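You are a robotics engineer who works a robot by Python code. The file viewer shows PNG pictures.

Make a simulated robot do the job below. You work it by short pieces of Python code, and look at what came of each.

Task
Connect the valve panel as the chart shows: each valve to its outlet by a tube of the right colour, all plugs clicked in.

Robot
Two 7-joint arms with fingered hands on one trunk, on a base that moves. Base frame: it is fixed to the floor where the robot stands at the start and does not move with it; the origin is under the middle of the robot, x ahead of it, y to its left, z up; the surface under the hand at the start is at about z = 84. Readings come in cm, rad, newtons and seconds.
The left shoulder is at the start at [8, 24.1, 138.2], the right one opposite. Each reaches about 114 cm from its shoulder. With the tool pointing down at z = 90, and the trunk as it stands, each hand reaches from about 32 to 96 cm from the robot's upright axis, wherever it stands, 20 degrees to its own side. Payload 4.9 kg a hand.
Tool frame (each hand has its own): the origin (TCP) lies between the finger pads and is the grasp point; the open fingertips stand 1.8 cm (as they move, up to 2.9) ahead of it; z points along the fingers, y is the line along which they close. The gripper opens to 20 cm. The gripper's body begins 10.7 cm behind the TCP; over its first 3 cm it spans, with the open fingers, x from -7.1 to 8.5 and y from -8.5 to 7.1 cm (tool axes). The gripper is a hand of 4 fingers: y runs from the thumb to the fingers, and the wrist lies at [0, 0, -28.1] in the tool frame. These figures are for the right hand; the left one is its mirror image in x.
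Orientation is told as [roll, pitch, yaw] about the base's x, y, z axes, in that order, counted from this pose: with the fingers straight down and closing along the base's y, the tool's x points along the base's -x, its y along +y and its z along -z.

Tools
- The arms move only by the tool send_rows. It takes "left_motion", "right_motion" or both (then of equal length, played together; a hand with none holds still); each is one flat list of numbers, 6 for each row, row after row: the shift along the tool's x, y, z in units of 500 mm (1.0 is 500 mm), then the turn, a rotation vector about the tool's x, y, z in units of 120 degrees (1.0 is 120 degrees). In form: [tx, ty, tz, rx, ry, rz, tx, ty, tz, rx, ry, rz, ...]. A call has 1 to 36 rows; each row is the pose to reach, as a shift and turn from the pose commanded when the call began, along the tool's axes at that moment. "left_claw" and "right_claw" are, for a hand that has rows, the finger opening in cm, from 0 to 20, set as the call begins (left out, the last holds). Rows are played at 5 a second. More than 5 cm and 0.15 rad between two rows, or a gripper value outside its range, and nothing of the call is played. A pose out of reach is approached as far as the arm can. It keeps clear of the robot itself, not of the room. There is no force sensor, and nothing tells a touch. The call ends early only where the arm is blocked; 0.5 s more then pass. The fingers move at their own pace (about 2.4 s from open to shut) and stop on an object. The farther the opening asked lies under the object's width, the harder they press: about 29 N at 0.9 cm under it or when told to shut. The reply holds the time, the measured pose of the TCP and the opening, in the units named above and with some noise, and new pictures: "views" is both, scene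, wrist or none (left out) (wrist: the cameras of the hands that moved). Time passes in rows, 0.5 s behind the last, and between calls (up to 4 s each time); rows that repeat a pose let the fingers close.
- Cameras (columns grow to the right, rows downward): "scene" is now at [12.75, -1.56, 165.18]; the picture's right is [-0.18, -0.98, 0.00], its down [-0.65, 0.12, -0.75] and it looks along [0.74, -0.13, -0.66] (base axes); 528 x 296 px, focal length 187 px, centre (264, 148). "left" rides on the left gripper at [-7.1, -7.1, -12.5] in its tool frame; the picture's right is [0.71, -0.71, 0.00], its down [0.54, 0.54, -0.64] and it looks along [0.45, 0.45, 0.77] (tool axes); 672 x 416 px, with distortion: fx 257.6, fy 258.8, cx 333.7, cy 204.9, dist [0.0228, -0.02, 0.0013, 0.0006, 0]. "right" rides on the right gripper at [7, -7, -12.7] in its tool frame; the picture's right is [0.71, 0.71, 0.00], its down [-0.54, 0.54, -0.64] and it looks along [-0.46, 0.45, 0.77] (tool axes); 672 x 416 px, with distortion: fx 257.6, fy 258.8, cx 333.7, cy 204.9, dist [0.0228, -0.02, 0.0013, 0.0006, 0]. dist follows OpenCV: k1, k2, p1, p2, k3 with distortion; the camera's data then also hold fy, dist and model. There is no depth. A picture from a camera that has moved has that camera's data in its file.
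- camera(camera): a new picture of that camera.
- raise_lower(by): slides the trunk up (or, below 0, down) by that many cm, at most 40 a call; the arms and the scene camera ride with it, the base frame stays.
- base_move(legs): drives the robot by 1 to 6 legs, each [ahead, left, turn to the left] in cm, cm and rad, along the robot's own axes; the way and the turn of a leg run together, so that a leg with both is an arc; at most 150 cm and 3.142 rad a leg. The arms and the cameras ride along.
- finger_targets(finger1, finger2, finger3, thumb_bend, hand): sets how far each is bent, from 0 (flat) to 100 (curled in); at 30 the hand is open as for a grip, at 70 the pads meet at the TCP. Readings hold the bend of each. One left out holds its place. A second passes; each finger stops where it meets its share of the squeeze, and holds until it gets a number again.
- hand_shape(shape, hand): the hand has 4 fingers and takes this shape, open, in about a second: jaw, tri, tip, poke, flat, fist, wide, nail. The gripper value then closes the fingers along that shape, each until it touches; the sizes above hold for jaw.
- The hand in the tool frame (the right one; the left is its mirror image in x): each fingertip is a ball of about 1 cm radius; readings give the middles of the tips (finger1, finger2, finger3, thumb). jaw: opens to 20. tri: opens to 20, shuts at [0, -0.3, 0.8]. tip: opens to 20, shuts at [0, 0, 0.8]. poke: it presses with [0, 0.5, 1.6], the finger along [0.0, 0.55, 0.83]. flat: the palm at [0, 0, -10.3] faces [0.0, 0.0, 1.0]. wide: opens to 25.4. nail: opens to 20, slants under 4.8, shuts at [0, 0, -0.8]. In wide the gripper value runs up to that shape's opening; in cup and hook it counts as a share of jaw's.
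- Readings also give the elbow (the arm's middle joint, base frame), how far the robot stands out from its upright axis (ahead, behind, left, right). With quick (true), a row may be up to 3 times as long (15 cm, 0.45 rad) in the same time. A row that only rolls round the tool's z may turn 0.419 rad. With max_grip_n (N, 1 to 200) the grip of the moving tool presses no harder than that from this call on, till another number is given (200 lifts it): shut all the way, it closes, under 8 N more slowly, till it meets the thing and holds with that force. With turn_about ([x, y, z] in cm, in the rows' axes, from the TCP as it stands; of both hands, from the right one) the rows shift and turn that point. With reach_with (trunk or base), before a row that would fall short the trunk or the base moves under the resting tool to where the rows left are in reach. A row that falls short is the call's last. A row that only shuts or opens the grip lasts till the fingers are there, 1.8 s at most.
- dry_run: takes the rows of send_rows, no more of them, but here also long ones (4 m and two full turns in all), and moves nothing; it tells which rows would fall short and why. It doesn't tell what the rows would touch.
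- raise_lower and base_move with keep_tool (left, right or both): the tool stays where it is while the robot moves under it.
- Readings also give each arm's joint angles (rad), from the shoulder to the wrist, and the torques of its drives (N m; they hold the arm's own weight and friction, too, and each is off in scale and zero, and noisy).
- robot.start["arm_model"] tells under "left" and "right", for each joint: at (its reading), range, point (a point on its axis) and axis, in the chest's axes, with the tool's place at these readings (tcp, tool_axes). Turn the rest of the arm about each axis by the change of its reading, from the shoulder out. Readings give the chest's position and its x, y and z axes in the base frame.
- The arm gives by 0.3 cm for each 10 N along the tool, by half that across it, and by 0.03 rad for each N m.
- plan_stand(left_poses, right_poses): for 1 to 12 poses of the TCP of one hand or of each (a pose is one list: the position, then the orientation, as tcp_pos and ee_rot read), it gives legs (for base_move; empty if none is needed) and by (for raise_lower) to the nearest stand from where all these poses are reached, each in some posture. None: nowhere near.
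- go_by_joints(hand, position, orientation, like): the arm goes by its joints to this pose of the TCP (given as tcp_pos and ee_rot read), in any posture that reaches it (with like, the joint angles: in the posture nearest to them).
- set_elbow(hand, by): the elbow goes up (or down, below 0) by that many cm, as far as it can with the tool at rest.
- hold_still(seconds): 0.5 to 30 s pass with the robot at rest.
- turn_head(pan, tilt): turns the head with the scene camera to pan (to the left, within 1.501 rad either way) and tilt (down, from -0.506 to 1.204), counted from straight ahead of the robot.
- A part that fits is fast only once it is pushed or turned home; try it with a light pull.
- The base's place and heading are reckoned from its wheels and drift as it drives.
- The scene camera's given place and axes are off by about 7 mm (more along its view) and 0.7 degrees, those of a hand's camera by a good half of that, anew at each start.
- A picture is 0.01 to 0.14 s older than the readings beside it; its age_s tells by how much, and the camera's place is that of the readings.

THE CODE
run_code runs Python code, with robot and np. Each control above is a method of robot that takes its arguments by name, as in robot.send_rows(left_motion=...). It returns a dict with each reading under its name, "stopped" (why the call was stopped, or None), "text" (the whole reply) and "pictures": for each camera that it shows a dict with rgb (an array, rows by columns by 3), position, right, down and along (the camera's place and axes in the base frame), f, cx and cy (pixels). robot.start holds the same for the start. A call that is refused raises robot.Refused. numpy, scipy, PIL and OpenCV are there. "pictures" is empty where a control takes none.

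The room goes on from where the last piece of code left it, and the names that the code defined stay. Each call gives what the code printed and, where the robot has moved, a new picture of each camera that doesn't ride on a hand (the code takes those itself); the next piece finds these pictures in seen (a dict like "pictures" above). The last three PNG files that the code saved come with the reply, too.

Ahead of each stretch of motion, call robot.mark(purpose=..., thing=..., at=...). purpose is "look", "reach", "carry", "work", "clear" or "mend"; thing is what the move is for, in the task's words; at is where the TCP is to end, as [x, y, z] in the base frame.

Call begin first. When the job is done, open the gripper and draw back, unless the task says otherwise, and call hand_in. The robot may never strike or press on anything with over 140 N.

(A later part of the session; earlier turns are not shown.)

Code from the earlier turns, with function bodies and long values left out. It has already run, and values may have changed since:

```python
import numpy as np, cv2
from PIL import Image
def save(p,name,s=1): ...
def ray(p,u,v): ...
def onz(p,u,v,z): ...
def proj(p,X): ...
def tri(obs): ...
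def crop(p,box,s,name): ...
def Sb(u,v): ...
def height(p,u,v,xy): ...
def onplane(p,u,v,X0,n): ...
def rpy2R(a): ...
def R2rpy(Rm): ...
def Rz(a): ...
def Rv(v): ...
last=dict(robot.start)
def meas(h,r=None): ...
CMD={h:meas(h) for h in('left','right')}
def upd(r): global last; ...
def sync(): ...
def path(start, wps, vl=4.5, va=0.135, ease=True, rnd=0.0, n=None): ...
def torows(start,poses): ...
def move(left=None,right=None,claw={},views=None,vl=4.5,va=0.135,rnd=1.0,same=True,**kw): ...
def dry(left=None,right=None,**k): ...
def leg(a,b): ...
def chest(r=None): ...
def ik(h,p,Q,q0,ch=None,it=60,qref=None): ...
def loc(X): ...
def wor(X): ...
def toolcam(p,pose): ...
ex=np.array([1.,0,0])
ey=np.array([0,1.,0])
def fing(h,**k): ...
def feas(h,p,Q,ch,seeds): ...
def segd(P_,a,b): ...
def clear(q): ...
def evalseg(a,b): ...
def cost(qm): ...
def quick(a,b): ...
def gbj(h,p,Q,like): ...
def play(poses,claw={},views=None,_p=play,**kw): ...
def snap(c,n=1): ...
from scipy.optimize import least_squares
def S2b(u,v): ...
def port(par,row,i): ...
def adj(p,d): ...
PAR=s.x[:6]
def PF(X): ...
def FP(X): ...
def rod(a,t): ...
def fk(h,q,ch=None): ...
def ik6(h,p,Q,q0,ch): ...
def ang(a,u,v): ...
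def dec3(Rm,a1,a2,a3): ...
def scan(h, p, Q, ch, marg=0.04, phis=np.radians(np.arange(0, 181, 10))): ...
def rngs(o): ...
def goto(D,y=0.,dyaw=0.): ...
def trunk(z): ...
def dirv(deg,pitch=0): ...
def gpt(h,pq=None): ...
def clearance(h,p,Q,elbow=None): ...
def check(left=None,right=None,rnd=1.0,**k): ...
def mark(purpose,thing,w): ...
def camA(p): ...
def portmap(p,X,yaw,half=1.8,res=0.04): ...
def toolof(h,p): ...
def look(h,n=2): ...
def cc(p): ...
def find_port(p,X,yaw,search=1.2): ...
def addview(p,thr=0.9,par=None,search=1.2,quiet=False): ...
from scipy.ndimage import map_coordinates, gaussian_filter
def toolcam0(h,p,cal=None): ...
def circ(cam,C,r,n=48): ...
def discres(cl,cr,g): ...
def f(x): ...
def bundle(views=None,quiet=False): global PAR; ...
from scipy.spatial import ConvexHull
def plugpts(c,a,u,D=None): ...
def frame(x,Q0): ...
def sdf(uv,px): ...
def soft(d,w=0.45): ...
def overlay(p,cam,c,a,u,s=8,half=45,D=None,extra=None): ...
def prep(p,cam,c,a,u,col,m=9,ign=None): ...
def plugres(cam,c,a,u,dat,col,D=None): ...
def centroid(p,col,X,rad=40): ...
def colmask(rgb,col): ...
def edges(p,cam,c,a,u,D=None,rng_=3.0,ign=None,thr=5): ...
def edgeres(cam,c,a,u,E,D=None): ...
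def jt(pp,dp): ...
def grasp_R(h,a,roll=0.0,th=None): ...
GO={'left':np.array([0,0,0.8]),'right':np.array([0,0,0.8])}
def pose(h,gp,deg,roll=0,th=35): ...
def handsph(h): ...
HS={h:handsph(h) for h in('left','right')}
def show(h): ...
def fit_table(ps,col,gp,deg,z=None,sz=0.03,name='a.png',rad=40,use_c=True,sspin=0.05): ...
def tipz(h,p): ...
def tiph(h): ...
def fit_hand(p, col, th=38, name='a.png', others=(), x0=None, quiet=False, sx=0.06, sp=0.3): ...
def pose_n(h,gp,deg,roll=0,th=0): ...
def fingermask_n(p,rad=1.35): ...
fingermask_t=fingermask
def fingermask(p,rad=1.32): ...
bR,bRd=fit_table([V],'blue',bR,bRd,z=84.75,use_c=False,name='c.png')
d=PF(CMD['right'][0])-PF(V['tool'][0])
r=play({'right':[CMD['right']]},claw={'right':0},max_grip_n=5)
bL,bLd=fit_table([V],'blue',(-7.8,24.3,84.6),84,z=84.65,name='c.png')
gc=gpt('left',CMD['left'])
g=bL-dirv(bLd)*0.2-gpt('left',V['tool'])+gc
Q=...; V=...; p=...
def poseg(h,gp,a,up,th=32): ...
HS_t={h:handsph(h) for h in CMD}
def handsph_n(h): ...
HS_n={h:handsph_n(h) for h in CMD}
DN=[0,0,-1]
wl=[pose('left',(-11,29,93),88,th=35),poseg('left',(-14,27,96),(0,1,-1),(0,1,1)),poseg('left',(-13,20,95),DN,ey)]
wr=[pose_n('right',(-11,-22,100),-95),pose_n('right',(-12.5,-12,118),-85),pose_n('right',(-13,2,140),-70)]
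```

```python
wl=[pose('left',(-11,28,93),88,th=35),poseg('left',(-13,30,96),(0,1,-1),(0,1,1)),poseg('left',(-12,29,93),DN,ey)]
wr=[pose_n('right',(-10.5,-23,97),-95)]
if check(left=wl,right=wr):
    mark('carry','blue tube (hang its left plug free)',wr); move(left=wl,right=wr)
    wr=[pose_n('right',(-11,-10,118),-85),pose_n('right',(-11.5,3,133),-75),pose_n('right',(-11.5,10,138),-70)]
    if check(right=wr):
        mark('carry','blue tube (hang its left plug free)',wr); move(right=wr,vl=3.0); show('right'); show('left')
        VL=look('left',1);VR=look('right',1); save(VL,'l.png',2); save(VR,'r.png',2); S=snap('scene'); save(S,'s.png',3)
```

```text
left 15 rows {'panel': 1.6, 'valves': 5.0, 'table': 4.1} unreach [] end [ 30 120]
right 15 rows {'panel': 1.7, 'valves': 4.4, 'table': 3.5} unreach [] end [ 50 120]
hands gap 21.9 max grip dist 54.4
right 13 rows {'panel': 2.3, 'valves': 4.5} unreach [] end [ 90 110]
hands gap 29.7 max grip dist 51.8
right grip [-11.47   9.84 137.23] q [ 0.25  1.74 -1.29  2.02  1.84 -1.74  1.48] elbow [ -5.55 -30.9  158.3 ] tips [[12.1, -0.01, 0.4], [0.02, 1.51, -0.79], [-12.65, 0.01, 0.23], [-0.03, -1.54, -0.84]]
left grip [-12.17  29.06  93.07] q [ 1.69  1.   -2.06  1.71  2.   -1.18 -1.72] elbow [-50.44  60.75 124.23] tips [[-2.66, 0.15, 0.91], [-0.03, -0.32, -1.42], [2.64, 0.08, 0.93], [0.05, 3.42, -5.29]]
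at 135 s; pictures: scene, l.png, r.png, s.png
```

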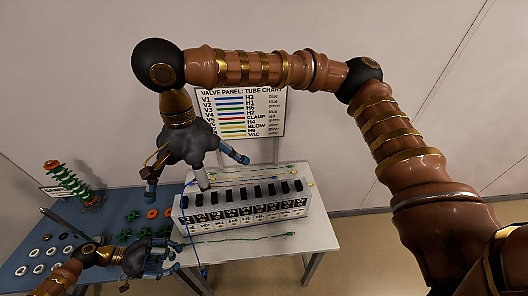

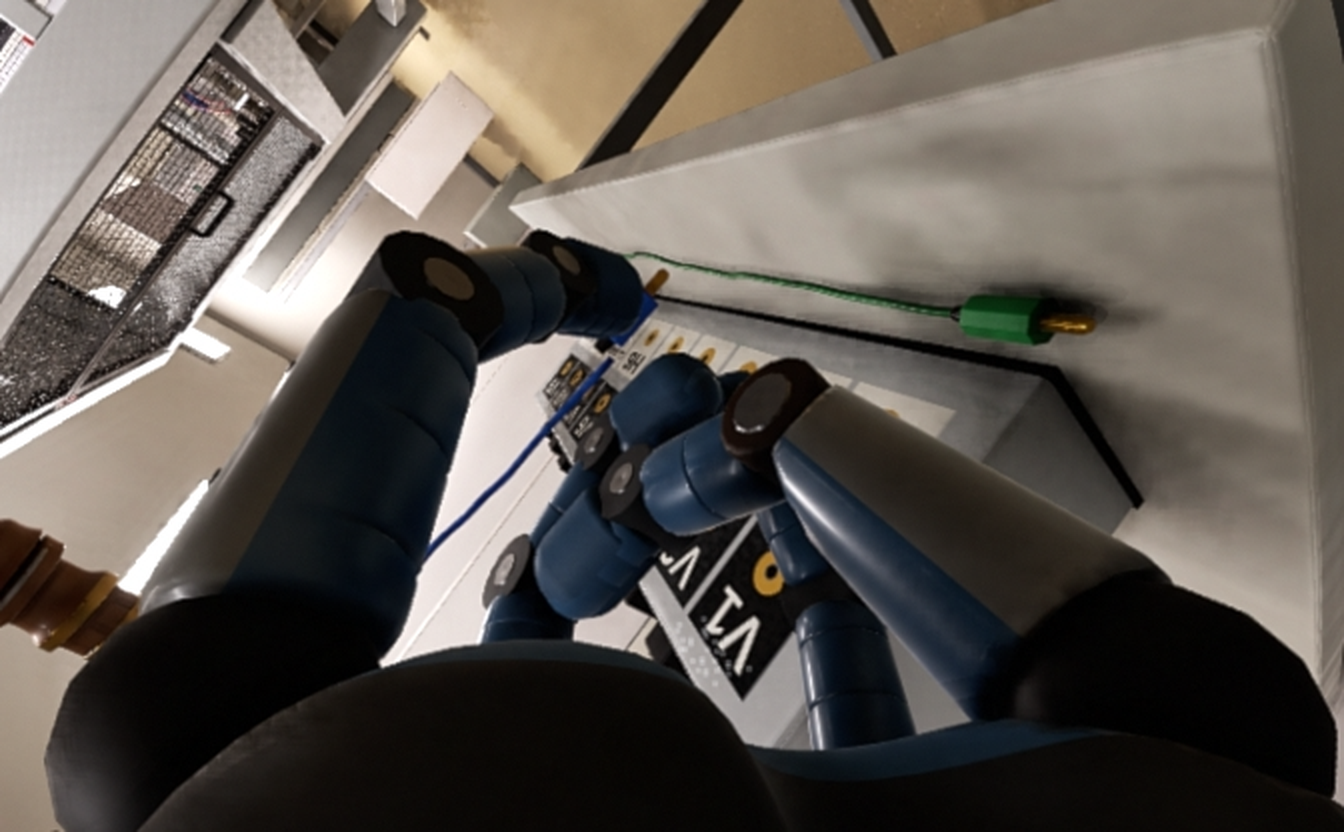

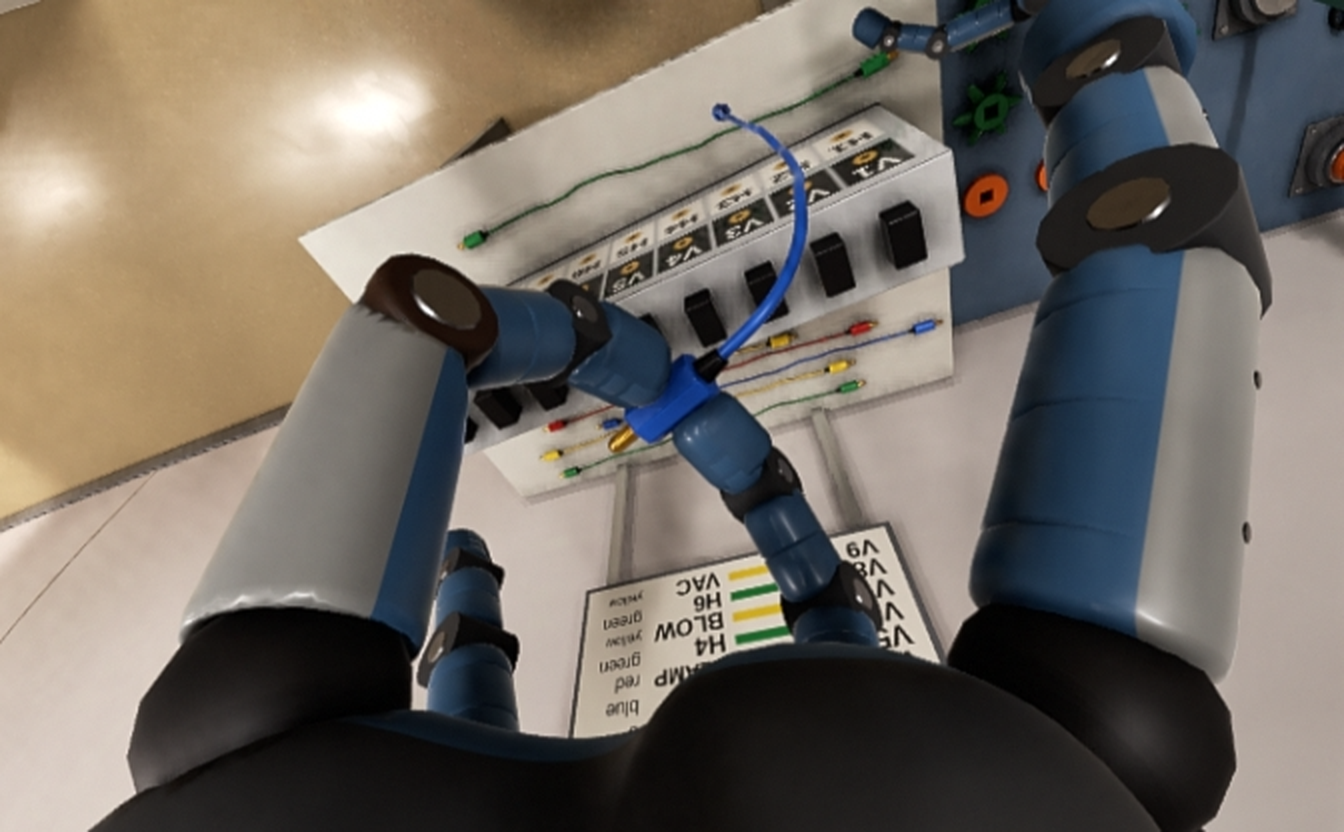

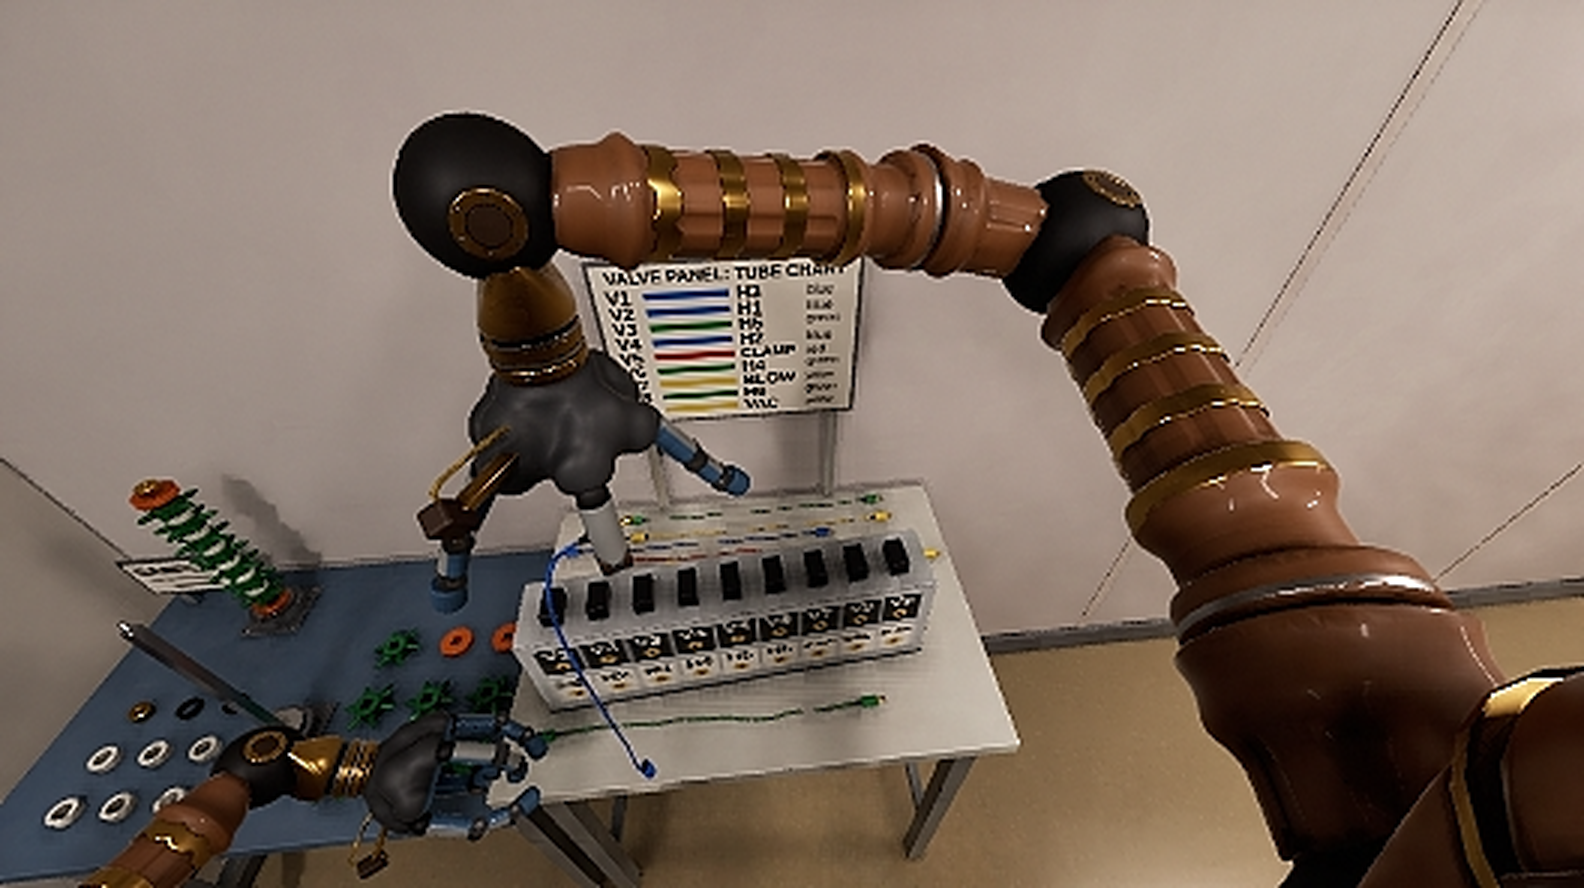

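```python
for k in range(4):
    VR=look('right',1); m=colmask(VR['rgb'][40:72,340:385],'blue'); m=cv2.morphologyEx((m>0.5).astype(np.uint8),cv2.MORPH_OPEN,np.ones((4,4),np.uint8)); yy,xx=np.nonzero(m); print(xx.mean()+340.5,yy.mean()+40.5,VR['age_s'])
VL=look('left',2); crop(VL,(280,110,380,210),8,'a.png'); S=snap('scene',2); crop(S,(195,235,235,275),16,'b.png'); crop(VR,(335,35,395,85),12,'c.png')
```

```text
361.0 41.5 0.028
code68:3: RuntimeWarning: Mean of empty slice.
  VR=look('right',1); m=colmask(VR['rgb'][40:72,340:385],'blue'); m=cv2.morphologyEx((m>0.5).astype(np.uint8),cv2.MORPH_OPEN,np.ones((4,4),np.uint8)); yy,xx=np.nonzero(m); print(xx.mean()+340.5,yy.mean()+40.5,VR['age_s'])
numpy/_core/_methods.py:144: RuntimeWarning: invalid value encountered in scalar divide
  ret = ret.dtype.type(ret / rcount)
nan nan 0.024
nan nan 0.044
nan nan 0.03
at 142 s; pictures: a.png, b.png, c.png
```

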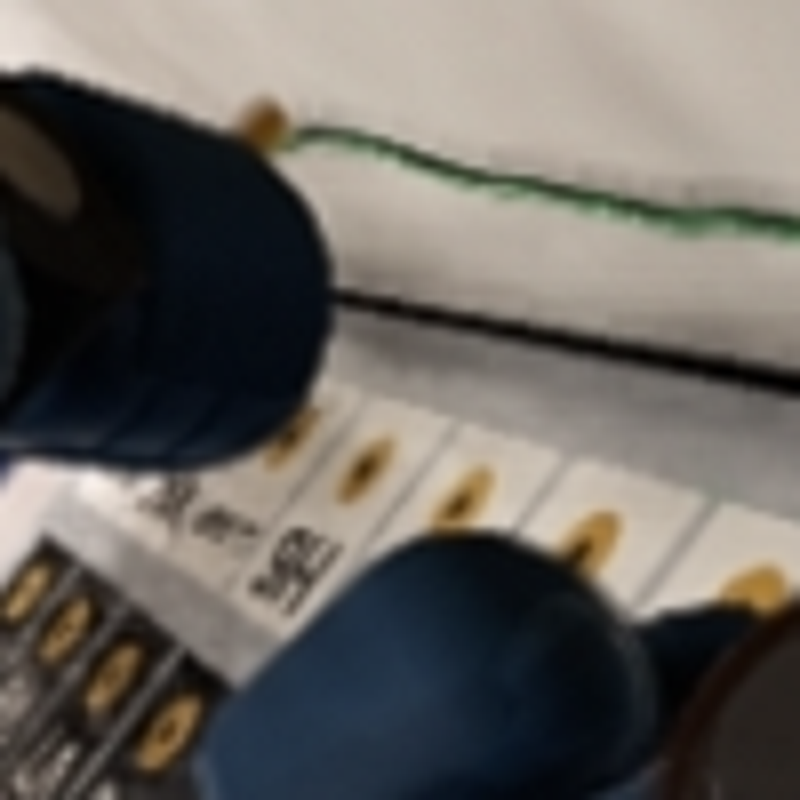

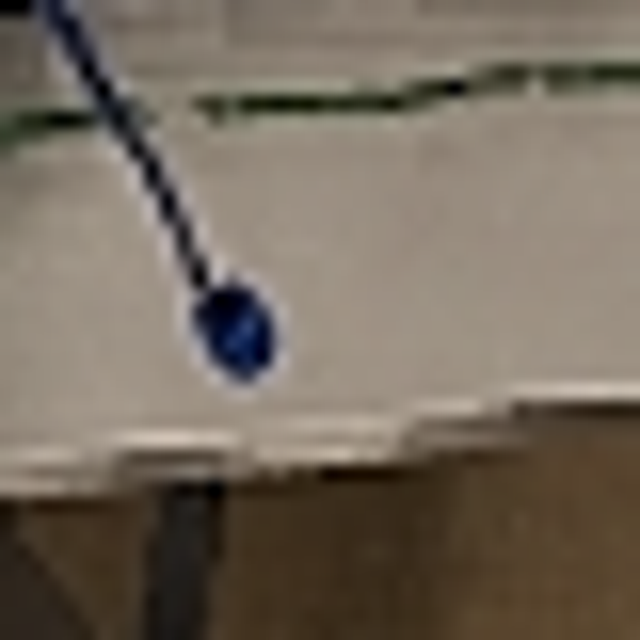

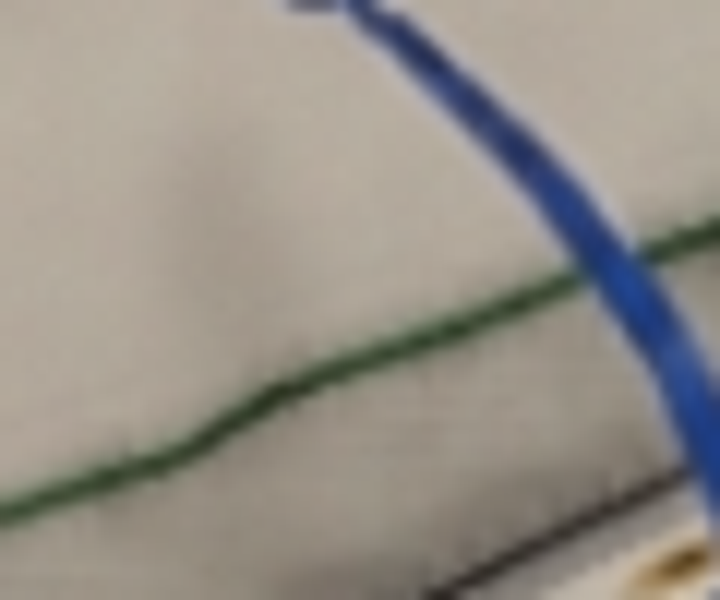

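```python
def blob(p,box,col='blue',k=3):
    x0,y0,x1,y1=box; m=colmask(p['rgb'][y0:y1,x0:x1],col); d=cv2.distanceTransform((m>0.5).astype(np.uint8),cv2.DIST_L2,5); d=gaussian_filter(d,1.0)
    w=np.maximum(d-0.75*d.max(),0); j,i=np.unravel_index(d.argmax(),d.shape); yy,xx=np.mgrid[:d.shape[0],:d.shape[1]]; w*=np.hypot(xx-i,yy-j)<k+3
    return np.array([(w*xx).sum()/w.sum()+x0+.5,(w*yy).sum()/w.sum()+y0+.5])
ur=[];us=[]
for k in range(7):
    VR=look('right',1); ur.append(blob(VR,(330,5,395,70))); S=snap('scene',1); us.append(blob(S,(203,248,228,268)))
print(np.array(ur).T,np.array(us).T)
Sc=adj(S,[-0.05,0.38,0.05,-0.01,-0.01,0]); X,e=tri([(cc(VR),*np.mean(ur,0)),(Sc,*np.mean(us,0))]); print(PF(X),e)
for z in(88,90,92): print(PF(onz(cc(VR),*np.mean(ur,0),z)))
L0=cc(VL); print(PF(onplane(L0,313,125,FP([0,15,0]),Rz(PAR[2])@ey)))
```

```text
[[362.37 362.37 362.37 362.24 362.37 362.37 362.37]
 [ 21.35  21.35  21.35  21.36  21.35  21.35  21.35]] [[209.25 209.21 209.21 209.25 209.25 209.01 209.21]
 [257.12 257.05 257.05 257.12 257.12 256.86 257.05]]
[-13.11  17.37  88.42] [array([ 0.4, -0.6]), array([ 0.2, -0.2])]
[-12.99  17.29  88.  ]
[-13.23  17.18  90.  ]
[-13.47  17.07  92.  ]
[-12.11  15.    88.69]
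at 143 s; pictures: none, as the robot has not moved
```

```python
robot.mark(purpose="reach",thing="blue tube, hanging left plug",at=[float(x) for x in FP([-12,21,89])])
fing('left',finger1=57,finger3=57)
CMD['left']=look('left',1)['tool']
wl=[poseg('left',(-12.5,21.5,88.8),DN,ey,th=31)]
if check(left=wl):
    move(left=wl)
    ur=[];ims=[]
    for k in range(6):
        VR=look('right',1); ur.append(blob(VR,(330,5,395,70))); VL=look('left',1); ims.append(VL['rgb'][90:230,250:410])
    print(np.array(ur).T); Image.fromarray(np.vstack([np.hstack(ims[:3]),np.hstack(ims[3:])])).resize((1440,840),Image.BICUBIC).save('a.png')
```

```text
left [61.0, 80.0, 61.0, 100.0] [[-3.17, 0.0, 0.94], [0.0, -0.38, -1.46], [3.15, 0.04, 0.88], [0.01, 3.28, -5.36]] 6.28
left 2 rows {'panel': 4.4, 'table': 3.6} unreach [] end [ 30 120]
hands gap 35.1 max grip dist 50.3
[[362.44 394.3  394.43 394.43 394.43 394.43]
 [ 20.9   66.92  68.05  68.05  68.05  68.05]]
at 147 s; pictures: scene, a.png
```

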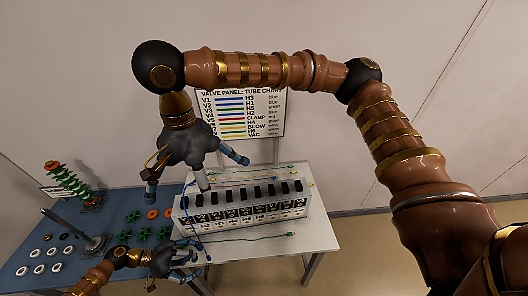

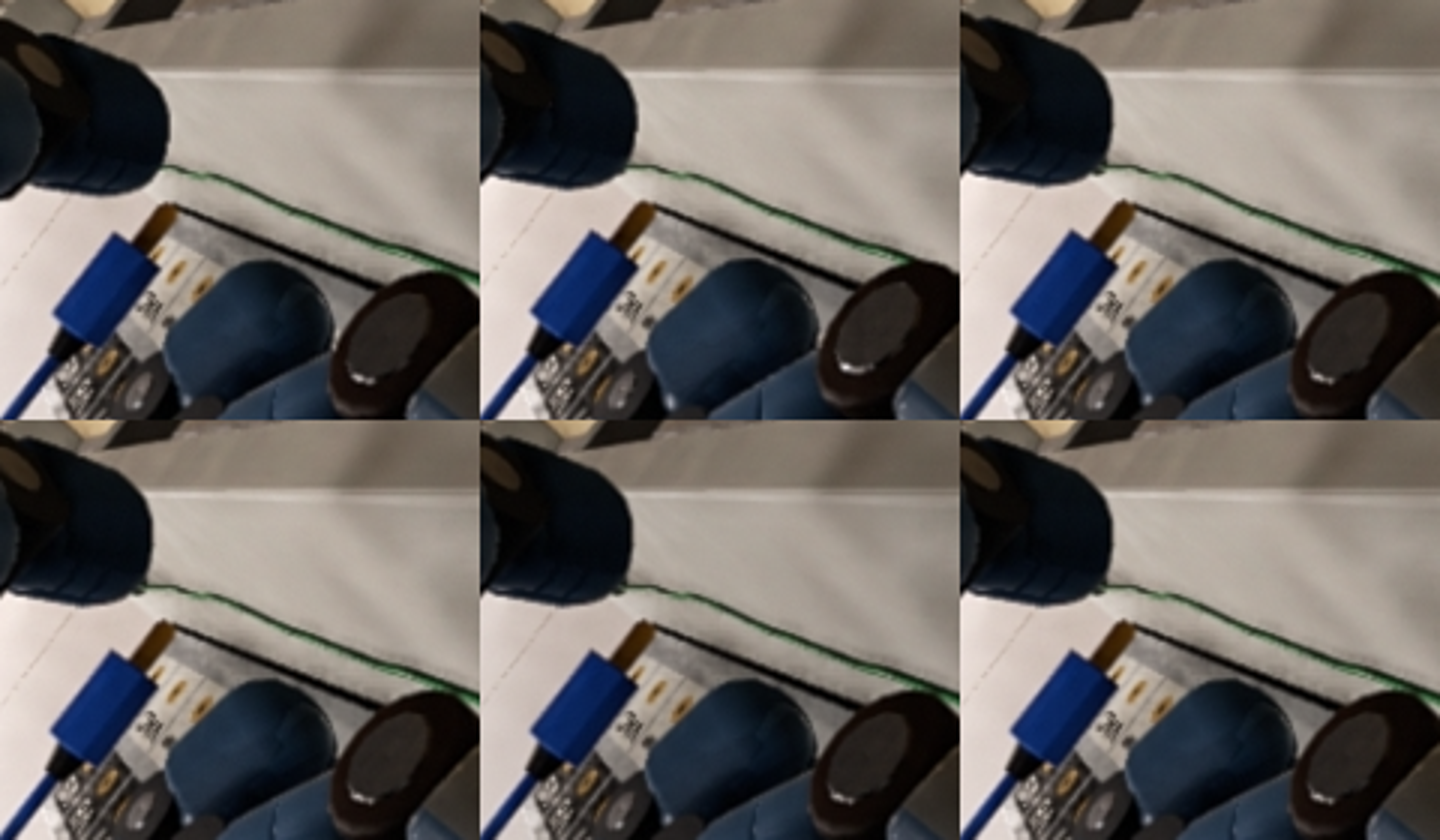

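```python
def fit_free(ps,col,c0,a0,blobs=(),sa=0.15,name='a.png',use_c=True,rad=60,sc=3.0):
    cams=[cc(p) for p in ps]; igs=[fingermask(p) for p in ps]; c=FP(c0); a0=Rz(PAR[2])@np.array(a0,float); a0/=np.linalg.norm(a0)
    if use_c:
        o,d=ray(cams[0],*centroid(ps[0],col,c,rad)); c=o+d*np.linalg.norm(c-o)
    u0=cams[0]['position']-c; u0-=a0*(u0@a0); u0/=np.linalg.norm(u0); Q0=np.stack([a0,np.cross(u0,a0),u0],1); xs=[.1,.1,.1,.05,.05,.1]; cp=FP(c0)
    pr=lambda x:np.concatenate([(x[:3]-cp)/sc,[x[3]/sa,x[4]/sa,(x[5]-sp0)/0.5]]+[(proj(cc(p),x[:3])[0]-uv)/0.8 for p,uv in blobs])
    best=None
    for sp0 in(0,np.pi/8):
        x=np.r_[c,0,0,sp0]
        for m in(12,7):
            dats=[prep(p,cam,x[:3],*frame(x,Q0),col,m=m,ign=ig) for p,cam,ig in zip(ps,cams,igs)]
            x=least_squares(lambda x:np.concatenate([plugres(cam,x[:3],*frame(x,Q0),d,col) for cam,d in zip(cams,dats)]+[pr(x)]),x,x_scale=xs,max_nfev=15).x
        for rg in(2.5,1.75):
            Es=[edges(p,cam,x[:3],*frame(x,Q0),None,rg,ign=ig) for p,cam,ig in zip(ps,cams,igs)]
            s=least_squares(lambda x:np.concatenate([edgeres(cam,x[:3],*frame(x,Q0),E)/0.7 for cam,E in zip(cams,Es) if len(E)]+[pr(x)]),x,x_scale=xs,loss='soft_l1',max_nfev=20); x=s.x
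        if best is None or s.cost/len(s.fun)<best.cost/len(best.fun): best=s
    s=best;x=s.x; a,u=frame(x,Q0); sd=np.sqrt(np.diag(np.linalg.pinv(s.jac.T@s.jac)))
    if name: Image.fromarray(np.hstack([overlay(p,cam,x[:3],a,u,s=5) for p,cam in zip(ps,cams)])).save(name)
    print(col,PF(x[:3]),'a',a@Rz(PAR[2]),'u',u@Rz(PAR[2]),'rms',round(0.7*float(np.sqrt(np.mean(s.fun**2))),2),'n',len(s.fun),'sd',sd[:3].round(2),np.degrees(sd[3:]).round(1)); return PF(x[:3]),a@Rz(PAR[2]),u@Rz(PAR[2])
VL=look('left',3); VR=look('right',2); ub=blob(VR,(350,8,375,35))
c,a,u=fit_free([VL],'blue',(-13.1,17.4,88.5),DN); c,a,u=fit_free([VL],'blue',c,DN,blobs=[(VR,ub)],name='b.png'); print(gpt('left',VL['tool']))
```

```text
blue [-13.67  17.02  91.29] a [ 0.01 -0.02 -1.  ] u [-0.32  0.95 -0.02] rms 0.17 n 99 sd [0.1  0.17 0.02] [0.3 3.  2.3]
blue [-13.7   17.11  91.3 ] a [ 0.01 -0.04 -1.  ] u [-0.29  0.96 -0.05] rms 0.14 n 100 sd [0.06 0.09 0.02] [0.5 3.2 4.3]
[-12.61  21.46  88.77]
at 147 s; pictures: a.png, b.png
```

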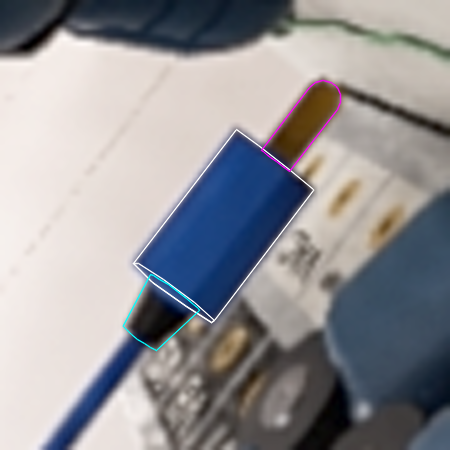

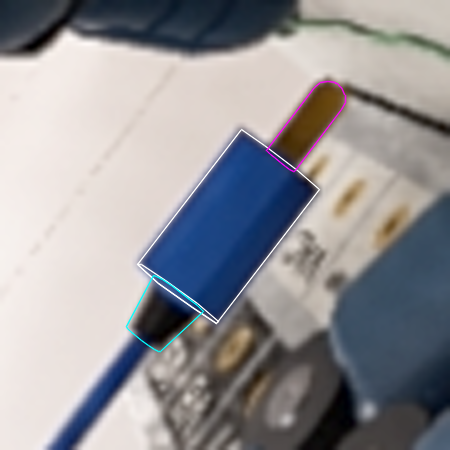

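```python
CMD['left']=VL['tool']; g=c+[0,0,0.3]; uh=np.array([u[0],u[1],0]);uh/=np.linalg.norm(uh)
wl=[poseg('left',g+uh*3,DN,uh,th=31),poseg('left',g-uh*0.05,DN,uh,th=31)]
if check(left=wl):
    mark('reach','blue tube, hanging left plug',wl); move(left=wl,vl=1.6,max_grip_n=15)
    fing('left',finger1=64,finger3=64); V0=look('left',1); hp=fit_hand(V0,'blue',31,sx=1,name='a.png')
    fing('left',finger1=70,finger3=70); V1=look('left',1); hp=fit_hand(V1,'blue',31,name='b.png')
    r=upd(robot.hold_still(seconds=2)); print(r['left_fingertips']); V2=look('left',1); hp=fit_hand(V2,'blue',31,name='c.png')
```

```text
left 4 rows {'panel': 5.4, 'table': 4.2} unreach [] end [ 30 110]
hands gap 30.6 max grip dist 49.7
left [62.0, 81.0, 62.0, 100.0] [[-2.9, 0.01, 0.91], [-0.04, -0.48, -1.64], [3.0, 0.01, 0.99], [0.01, 3.29, -5.36]] 6.17
left c [-0.2  -0.31  0.96] tip [-0.2  -2.56  2.45] theta 33.4 yaw 0.0 spin -1 pinch behind/above 0.27 -0.17 rms 0.27 n 107 sd [0.04 0.03 0.09] [0.6 1.2]
left [67.0, 80.0, 66.0, 100.0] [[-1.61, 0.05, 1.01], [0.01, -0.42, -1.5], [1.62, -0.05, 1.07], [-0.01, 3.25, -5.35]] 5.78
left c [ 0.02 -0.3   1.23] tip [ 0.05 -2.57  2.69] theta 32.9 yaw -0.7 spin -3 pinch behind/above 0.35 -0.0 rms 0.29 n 77 sd [0.06 0.04 0.12] [0.7 1.3]
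[[-1.54, -0.1, 1.21], [0.01, -0.47, -1.56], [1.4, 0.06, 1.08], [-0.01, 3.25, -5.35]]
left c [-0.05 -0.35  1.47] tip [ 0.21 -2.6   2.94] theta 33.2 yaw -5.3 spin -1 pinch behind/above 0.46 0.09 rms 0.34 n 74 sd [0.05 0.04 0.12] [0.7 1.3]
at 154 s; pictures: scene, a.png, b.png, c.png
```

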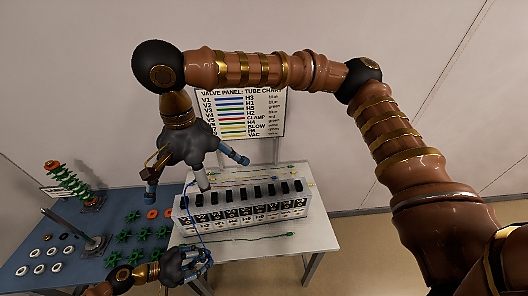

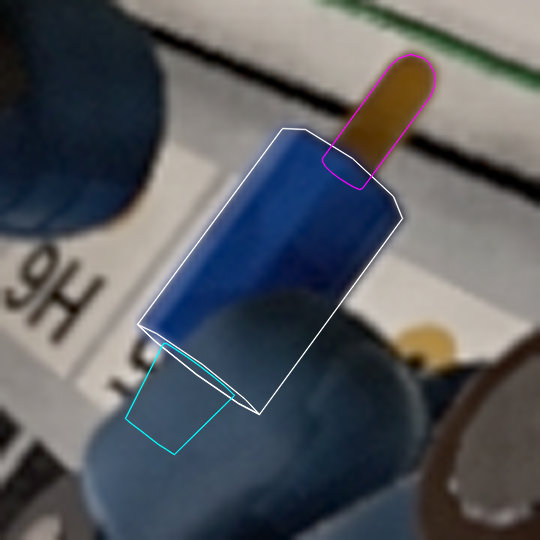

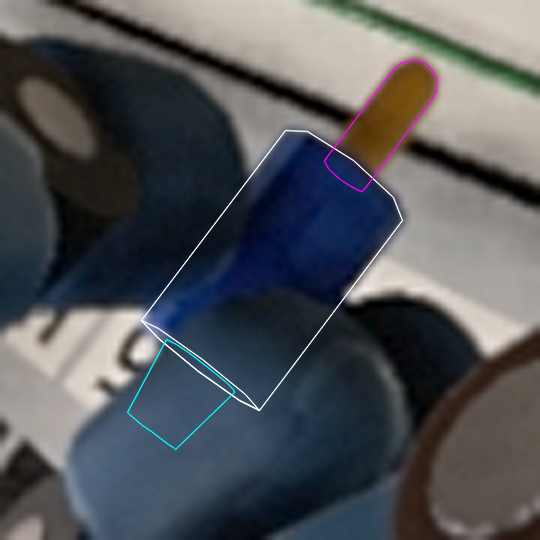

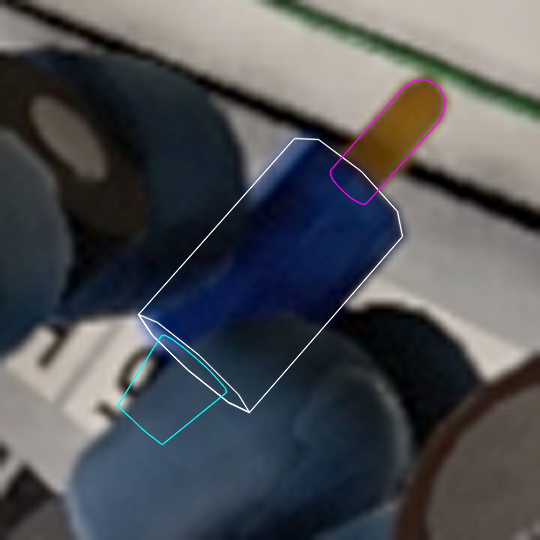

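```python
for k in range(2):
    r=upd(robot.hold_still(seconds=2.5)); print(r['left_bend'],r['left_fingertips']); V2=look('left',1); hp=fit_hand(V2,'blue',31,name='abc'[k]+'.png')
```

```text
[66.0, 81.0, 67.0, 100.0] [[-1.54, -0.1, 1.21], [0.01, -0.47, -1.56], [1.4, 0.06, 1.08], [-0.01, 3.25, -5.35]]
left c [-0.05 -0.35  1.47] tip [ 0.2  -2.61  2.94] theta 33.0 yaw -5.3 spin -1 pinch behind/above 0.46 0.09 rms 0.3 n 74 sd [0.06 0.04 0.12] [0.7 1.3]
[66.0, 81.0, 67.0, 100.0] [[-1.54, -0.1, 1.21], [0.01, -0.47, -1.56], [1.4, 0.06, 1.08], [0.02, 3.29, -5.39]]
left c [-0.05 -0.36  1.45] tip [ 0.19 -2.61  2.92] theta 33.1 yaw -5.2 spin 0 pinch behind/above 0.45 0.07 rms 0.35 n 75 sd [0.05 0.04 0.12] [0.7 1.3]
at 159 s; pictures: scene, a.png, b.png
```

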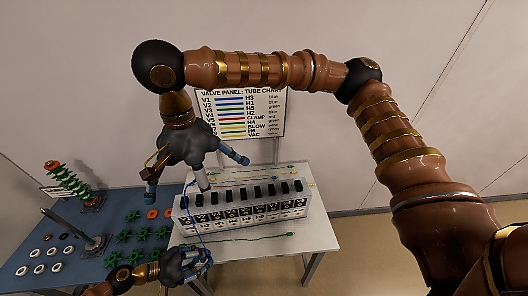

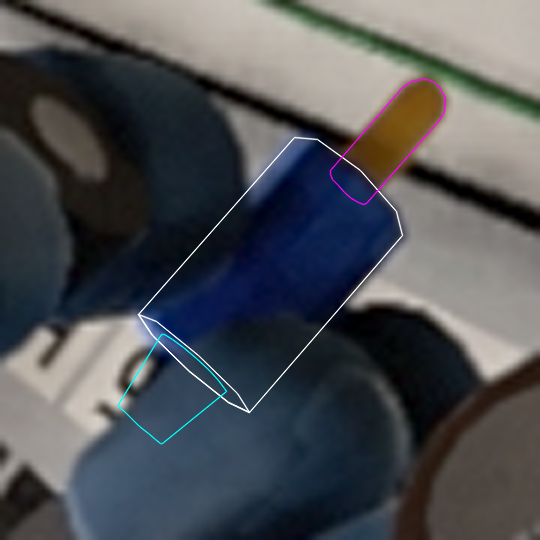

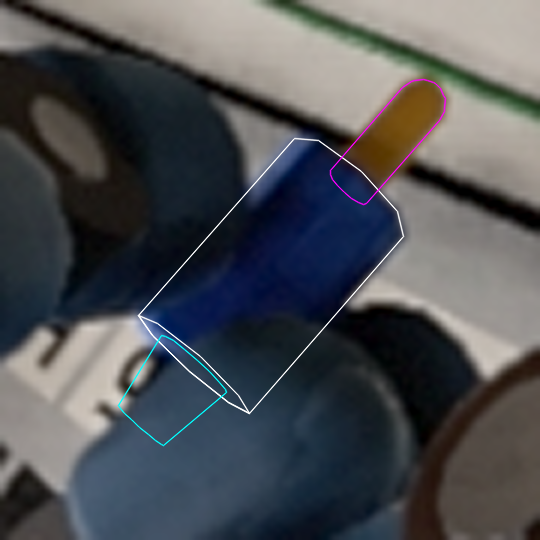

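```python
sync()
wl=[poseg('left',(-14,23,98),(0,0.5,-1),(0,1,0.5),31),poseg('left',(-14,26,114),(0,1,-0.6),(0,0.6,1),31),pose('left',(-12,12,136),88,th=31)]
wr=[pose_n('right',(-12,-8,132),-80),pose_n('right',(-12,-18,112),-90),pose_n('right',(-12,-4,92),-92)]
ok=check(left=wl,right=wr); r=dry(left=wl,right=wr)
ps={h:path(CMD[h],w,rnd=1,n=20) for h,w in(('left',wl),('right',wr))}; print(np.array([np.linalg.norm(a[0]-b[0]) for a,b in zip(ps['left'],ps['right'])]).round(0))
```

```text
left 16 rows {} unreach [] end [110 120]
right 16 rows {'panel': 3.8} unreach [] end [ 30 120]
hands gap 11.2 max grip dist 47.3
every row is in reach
left fingertips at the last pose, as now bent (base frame): [[78.7, 39.2, 135.7], [78.9, 37.2, 138.4], [80.5, 36.8, 135.8], [74.9, 33.8, 139.7]]
right fingertips at the last pose, as now bent (base frame): [[76.7, 34.6, 91.5], [68.5, 25.6, 92.7], [58.0, 18.5, 91.8], [66.6, 27.8, 92.7]]
[46. 45. 44. 44. 45. 44. 43. 41. 41. 41. 41. 42. 41. 39. 38. 38. 40. 42. 45. 47.]
at 159 s; pictures: scene
```

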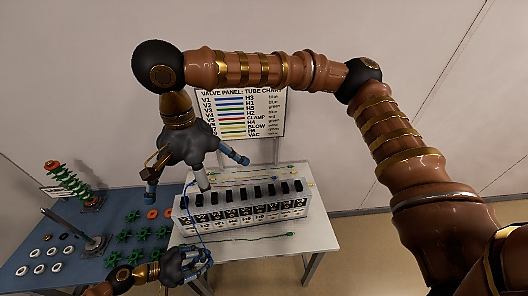

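```python
wl=[poseg('left',(-14,19,94),(0,0.5,-1),(0,1,0.5),31),poseg('left',(-14,22,98),(0,1,-0.6),(0,0.6,1),31),pose('left',(-12,22,104),88,th=31)]
wr=[pose_n('right',(-11,-4,130),-80),pose_n('right',(-10.5,-14,108),-90),pose_n('right',(-10,-19,84.9),-92)]
ps={h:path(CMD[h],w,rnd=1,n=20) for h,w in(('left',wl),('right',wr))}; print(np.array([np.linalg.norm(a[0]-b[0]) for a,b in zip(ps['left'],ps['right'])]).round(0))
if check(left=wl,right=wr):
    mark('carry','blue tube, right plug (lay down to grip anew)',wr); move(left=wl,right=wr,vl=4,va=0.12); show('left');show('right')
    V=look('left',1); hp=fit_hand(V,'blue',31,name='a.png'); VR=look('right',1); save(VR,'r.png',2)
```

```text
[46. 45. 44. 43. 42. 41. 40. 38. 37. 37. 37. 37. 37. 37. 38. 39. 40. 42. 44. 45.]
left 16 rows {'panel': 5.4} unreach [] end [ 90 120]
right 16 rows {'panel': 1.8, 'valves': 4.2, 'table': 0.6} unreach [] end [ 30 120]
hands gap 13.3 max grip dist 46.0
right off by [-0.19 -0.22  0.36] [ 0.   -0.02  0.  ]
left grip [-11.93  22.05 104.05] q [ 0.51  1.62 -2.16  2.23  1.3  -1.62  0.17] elbow [ -8.87  43.15 149.88] tips [[-1.77, -0.18, 1.16], [0.01, -0.47, -1.56], [1.4, 0.06, 1.08], [0.02, 3.29, -5.39]]
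right grip [ -9.96 -19.28  84.46] q [ 0.97  1.17 -2.23  2.01  0.88 -1.2   1.35] elbow [-23.47 -55.5  130.07] tips [[12.21, -0.1, 0.35], [-0.07, 1.42, -0.97], [-12.65, 0.01, 0.23], [0.09, -1.54, -0.75]]
left c [-0.12 -0.44  1.33] tip [ 0.09 -2.79  2.65] theta 29.3 yaw -4.3 spin -5 pinch behind/above 0.44 -0.0 rms 0.29 n 76 sd [0.07 0.05 0.16] [0.7 1.4]
at 166 s; pictures: scene, a.png, r.png
```

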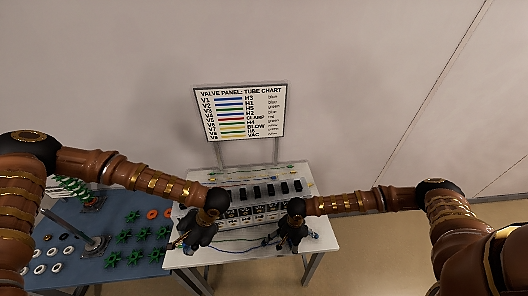

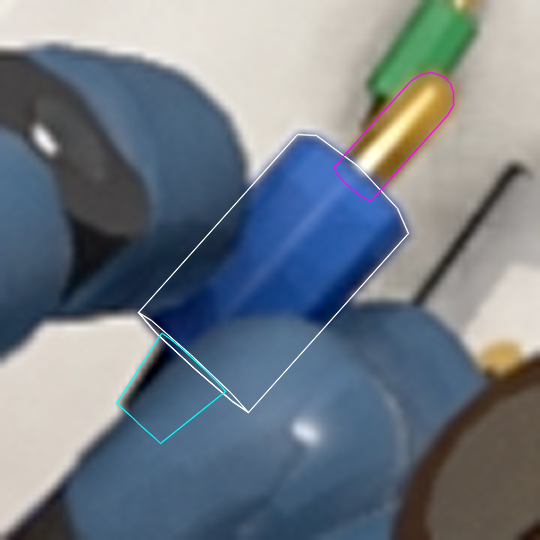

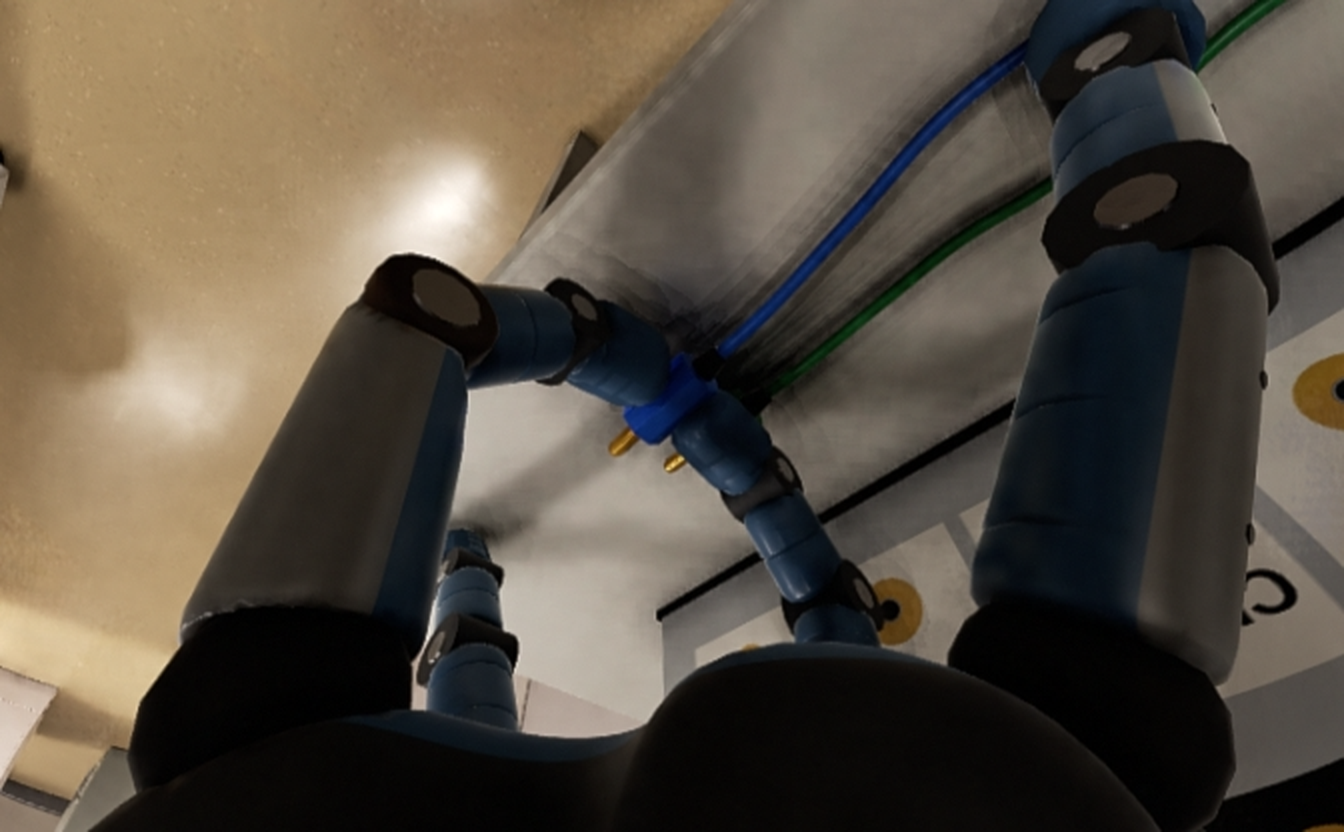

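```python
def dangle_pose(h,g,uh=None,th=31):
    uh=(ey if h=='left' else -ey) if uh is None else uh
    return poseg(h,g,DN,uh,th)
def tuck(h,op=57):
    fing(h,thumb_bend=100,finger1=52,finger3=52,finger2=50); fing(h,finger1=op,finger3=op,finger2=62); fing(h,finger2=88); HS[h]=HS_t[h]
p,Q=CMD['right']; w=[(p+[0,0,0.9]-Rz(PAR[2])@ex*0.4,Q)]
mark('clear','blue tube, right plug',w); move(right=w); play({'right':[CMD['right']]},claw={'right':3.0},max_grip_n=15); print(last['right_fingertips'])
wr=[pose_n('right',(-11,-20,92),-92),pose_n('right',(-14,-24,97),-110)]
mark('clear','blue tube, right plug',wr); check(right=wr); move(right=wr); tuck('right')
wl=[pose('left',(-11.5,14,120),88,th=31),pose('left',(-11,4,137),88,th=31)]
wr=[pose('right',(-14,-25,97),-90,th=20),poseg('right',(-14,-22,95),(0,-1,-1),(0,-1,1),31),dangle_pose('right',(-12,-14,91))]
check(left=wl,right=wr); dry(left=wl,right=wr);
```

```text
right off by [-0.17 -0.27 -0.18] [-0.  0. -0.]
right off by [-0.14 -0.32  0.03] [-0.01  0.   -0.  ]
[[14.67, -0.02, -1.26], [0.01, 2.53, -0.8], [-14.43, 0.0, -1.29], [0.01, -2.53, -0.78]]
right 5 rows {'panel': 2.4, 'valves': 5.5, 'table': 3.5} unreach [] end [ 50 120]
hands gap 18.0 max grip dist 46.3
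right [23.0, 55.0, 24.0, 96.0] [[12.09, 0.05, 0.6], [-0.02, 4.91, 0.26], [-11.81, 0.02, 0.47], [-0.05, 0.93, -2.34]] 10.91
right [37.0, 58.0, 40.0, 100.0] [[8.9, -0.04, 1.56], [-0.03, 3.81, 0.83], [-8.26, 0.0, 1.39], [0.07, 3.31, -5.23]] 10.2
right [48.0, 73.0, 52.0, 99.0] [[6.32, 0.0, 1.59], [-0.05, 1.11, -0.26], [-5.41, 0.01, 1.27], [0.01, 3.46, -4.92]] 8.19
left 26 rows {} unreach [] end [110 120]
right 26 rows {'panel': 4.1, 'table': 5.8} unreach [] end [ 30 110]
hands gap 10.5 max grip dist 49.8
every row is in reach
left fingertips at the last pose, as now bent (base frame): [[73.4, 33.1, 136.7], [73.7, 31.1, 139.4], [75.3, 30.6, 136.8], [69.8, 27.7, 140.6]]
right fingertips at the last pose, as now bent (base frame): [[56.4, 25.0, 90.5], [59.9, 19.7, 92.5], [64.2, 16.2, 90.7], [57.9, 17.8, 96.9]]
at 174 s; pictures: scene
```

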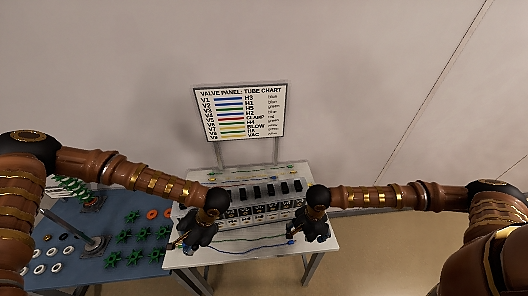

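```python
wl=[pose('left',(-11.5,17,114),88,th=31),pose('left',(-11,8,129),88,th=31),pose('left',(-11,2,137),88,th=31)]
wr=[pose('right',(-14,-26,97),-90,th=20),poseg('right',(-14,-25,95),(0,-1,-1),(0,-1,1),31),dangle_pose('right',(-12,-20,91))]
if check(left=wl,right=wr):
    mark('reach','blue tube, hanging right plug',wr); move(left=wl,right=wr); show('left');show('right')
    V=look('left',1); hp=fit_hand(V,'blue',31,name='a.png'); save(V,'l.png',2); VR=look('right',1); save(VR,'r.png',2)
```

```text
left 26 rows {} unreach [] end [110 120]
right 26 rows {'panel': 4.1, 'table': 5.8} unreach [] end [ 30 120]
hands gap 10.8 max grip dist 51.4
left grip [-10.91   2.12 137.05] q [ 0.21  2.   -1.59  2.    2.03 -1.91  0.14] elbow [ -9.05  28.37 168.43] tips [[-1.77, -0.18, 1.16], [0.0, -0.48, -1.58], [1.4, 0.06, 1.08], [-0.01, 3.33, -5.25]]
right grip [-11.92 -20.18  90.99] q [ 1.53  1.08 -2.24  1.78  2.1  -0.85 -1.72] elbow [-44.19 -62.51 126.51] tips [[4.49, -0.01, 0.8], [0.02, -0.48, -1.53], [-4.48, -0.06, 0.77], [-0.02, 3.29, -5.31]]
left c [-0.13 -0.49  1.24] tip [ 0.11 -2.97  2.27] theta 22.5 yaw -5.1 spin 6 pinch behind/above 0.45 -0.06 rms 0.47 n 84 sd [0.04 0.03 0.11] [0.8 1.5]
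at 184 s; pictures: scene, a.png, l.png, r.png
```

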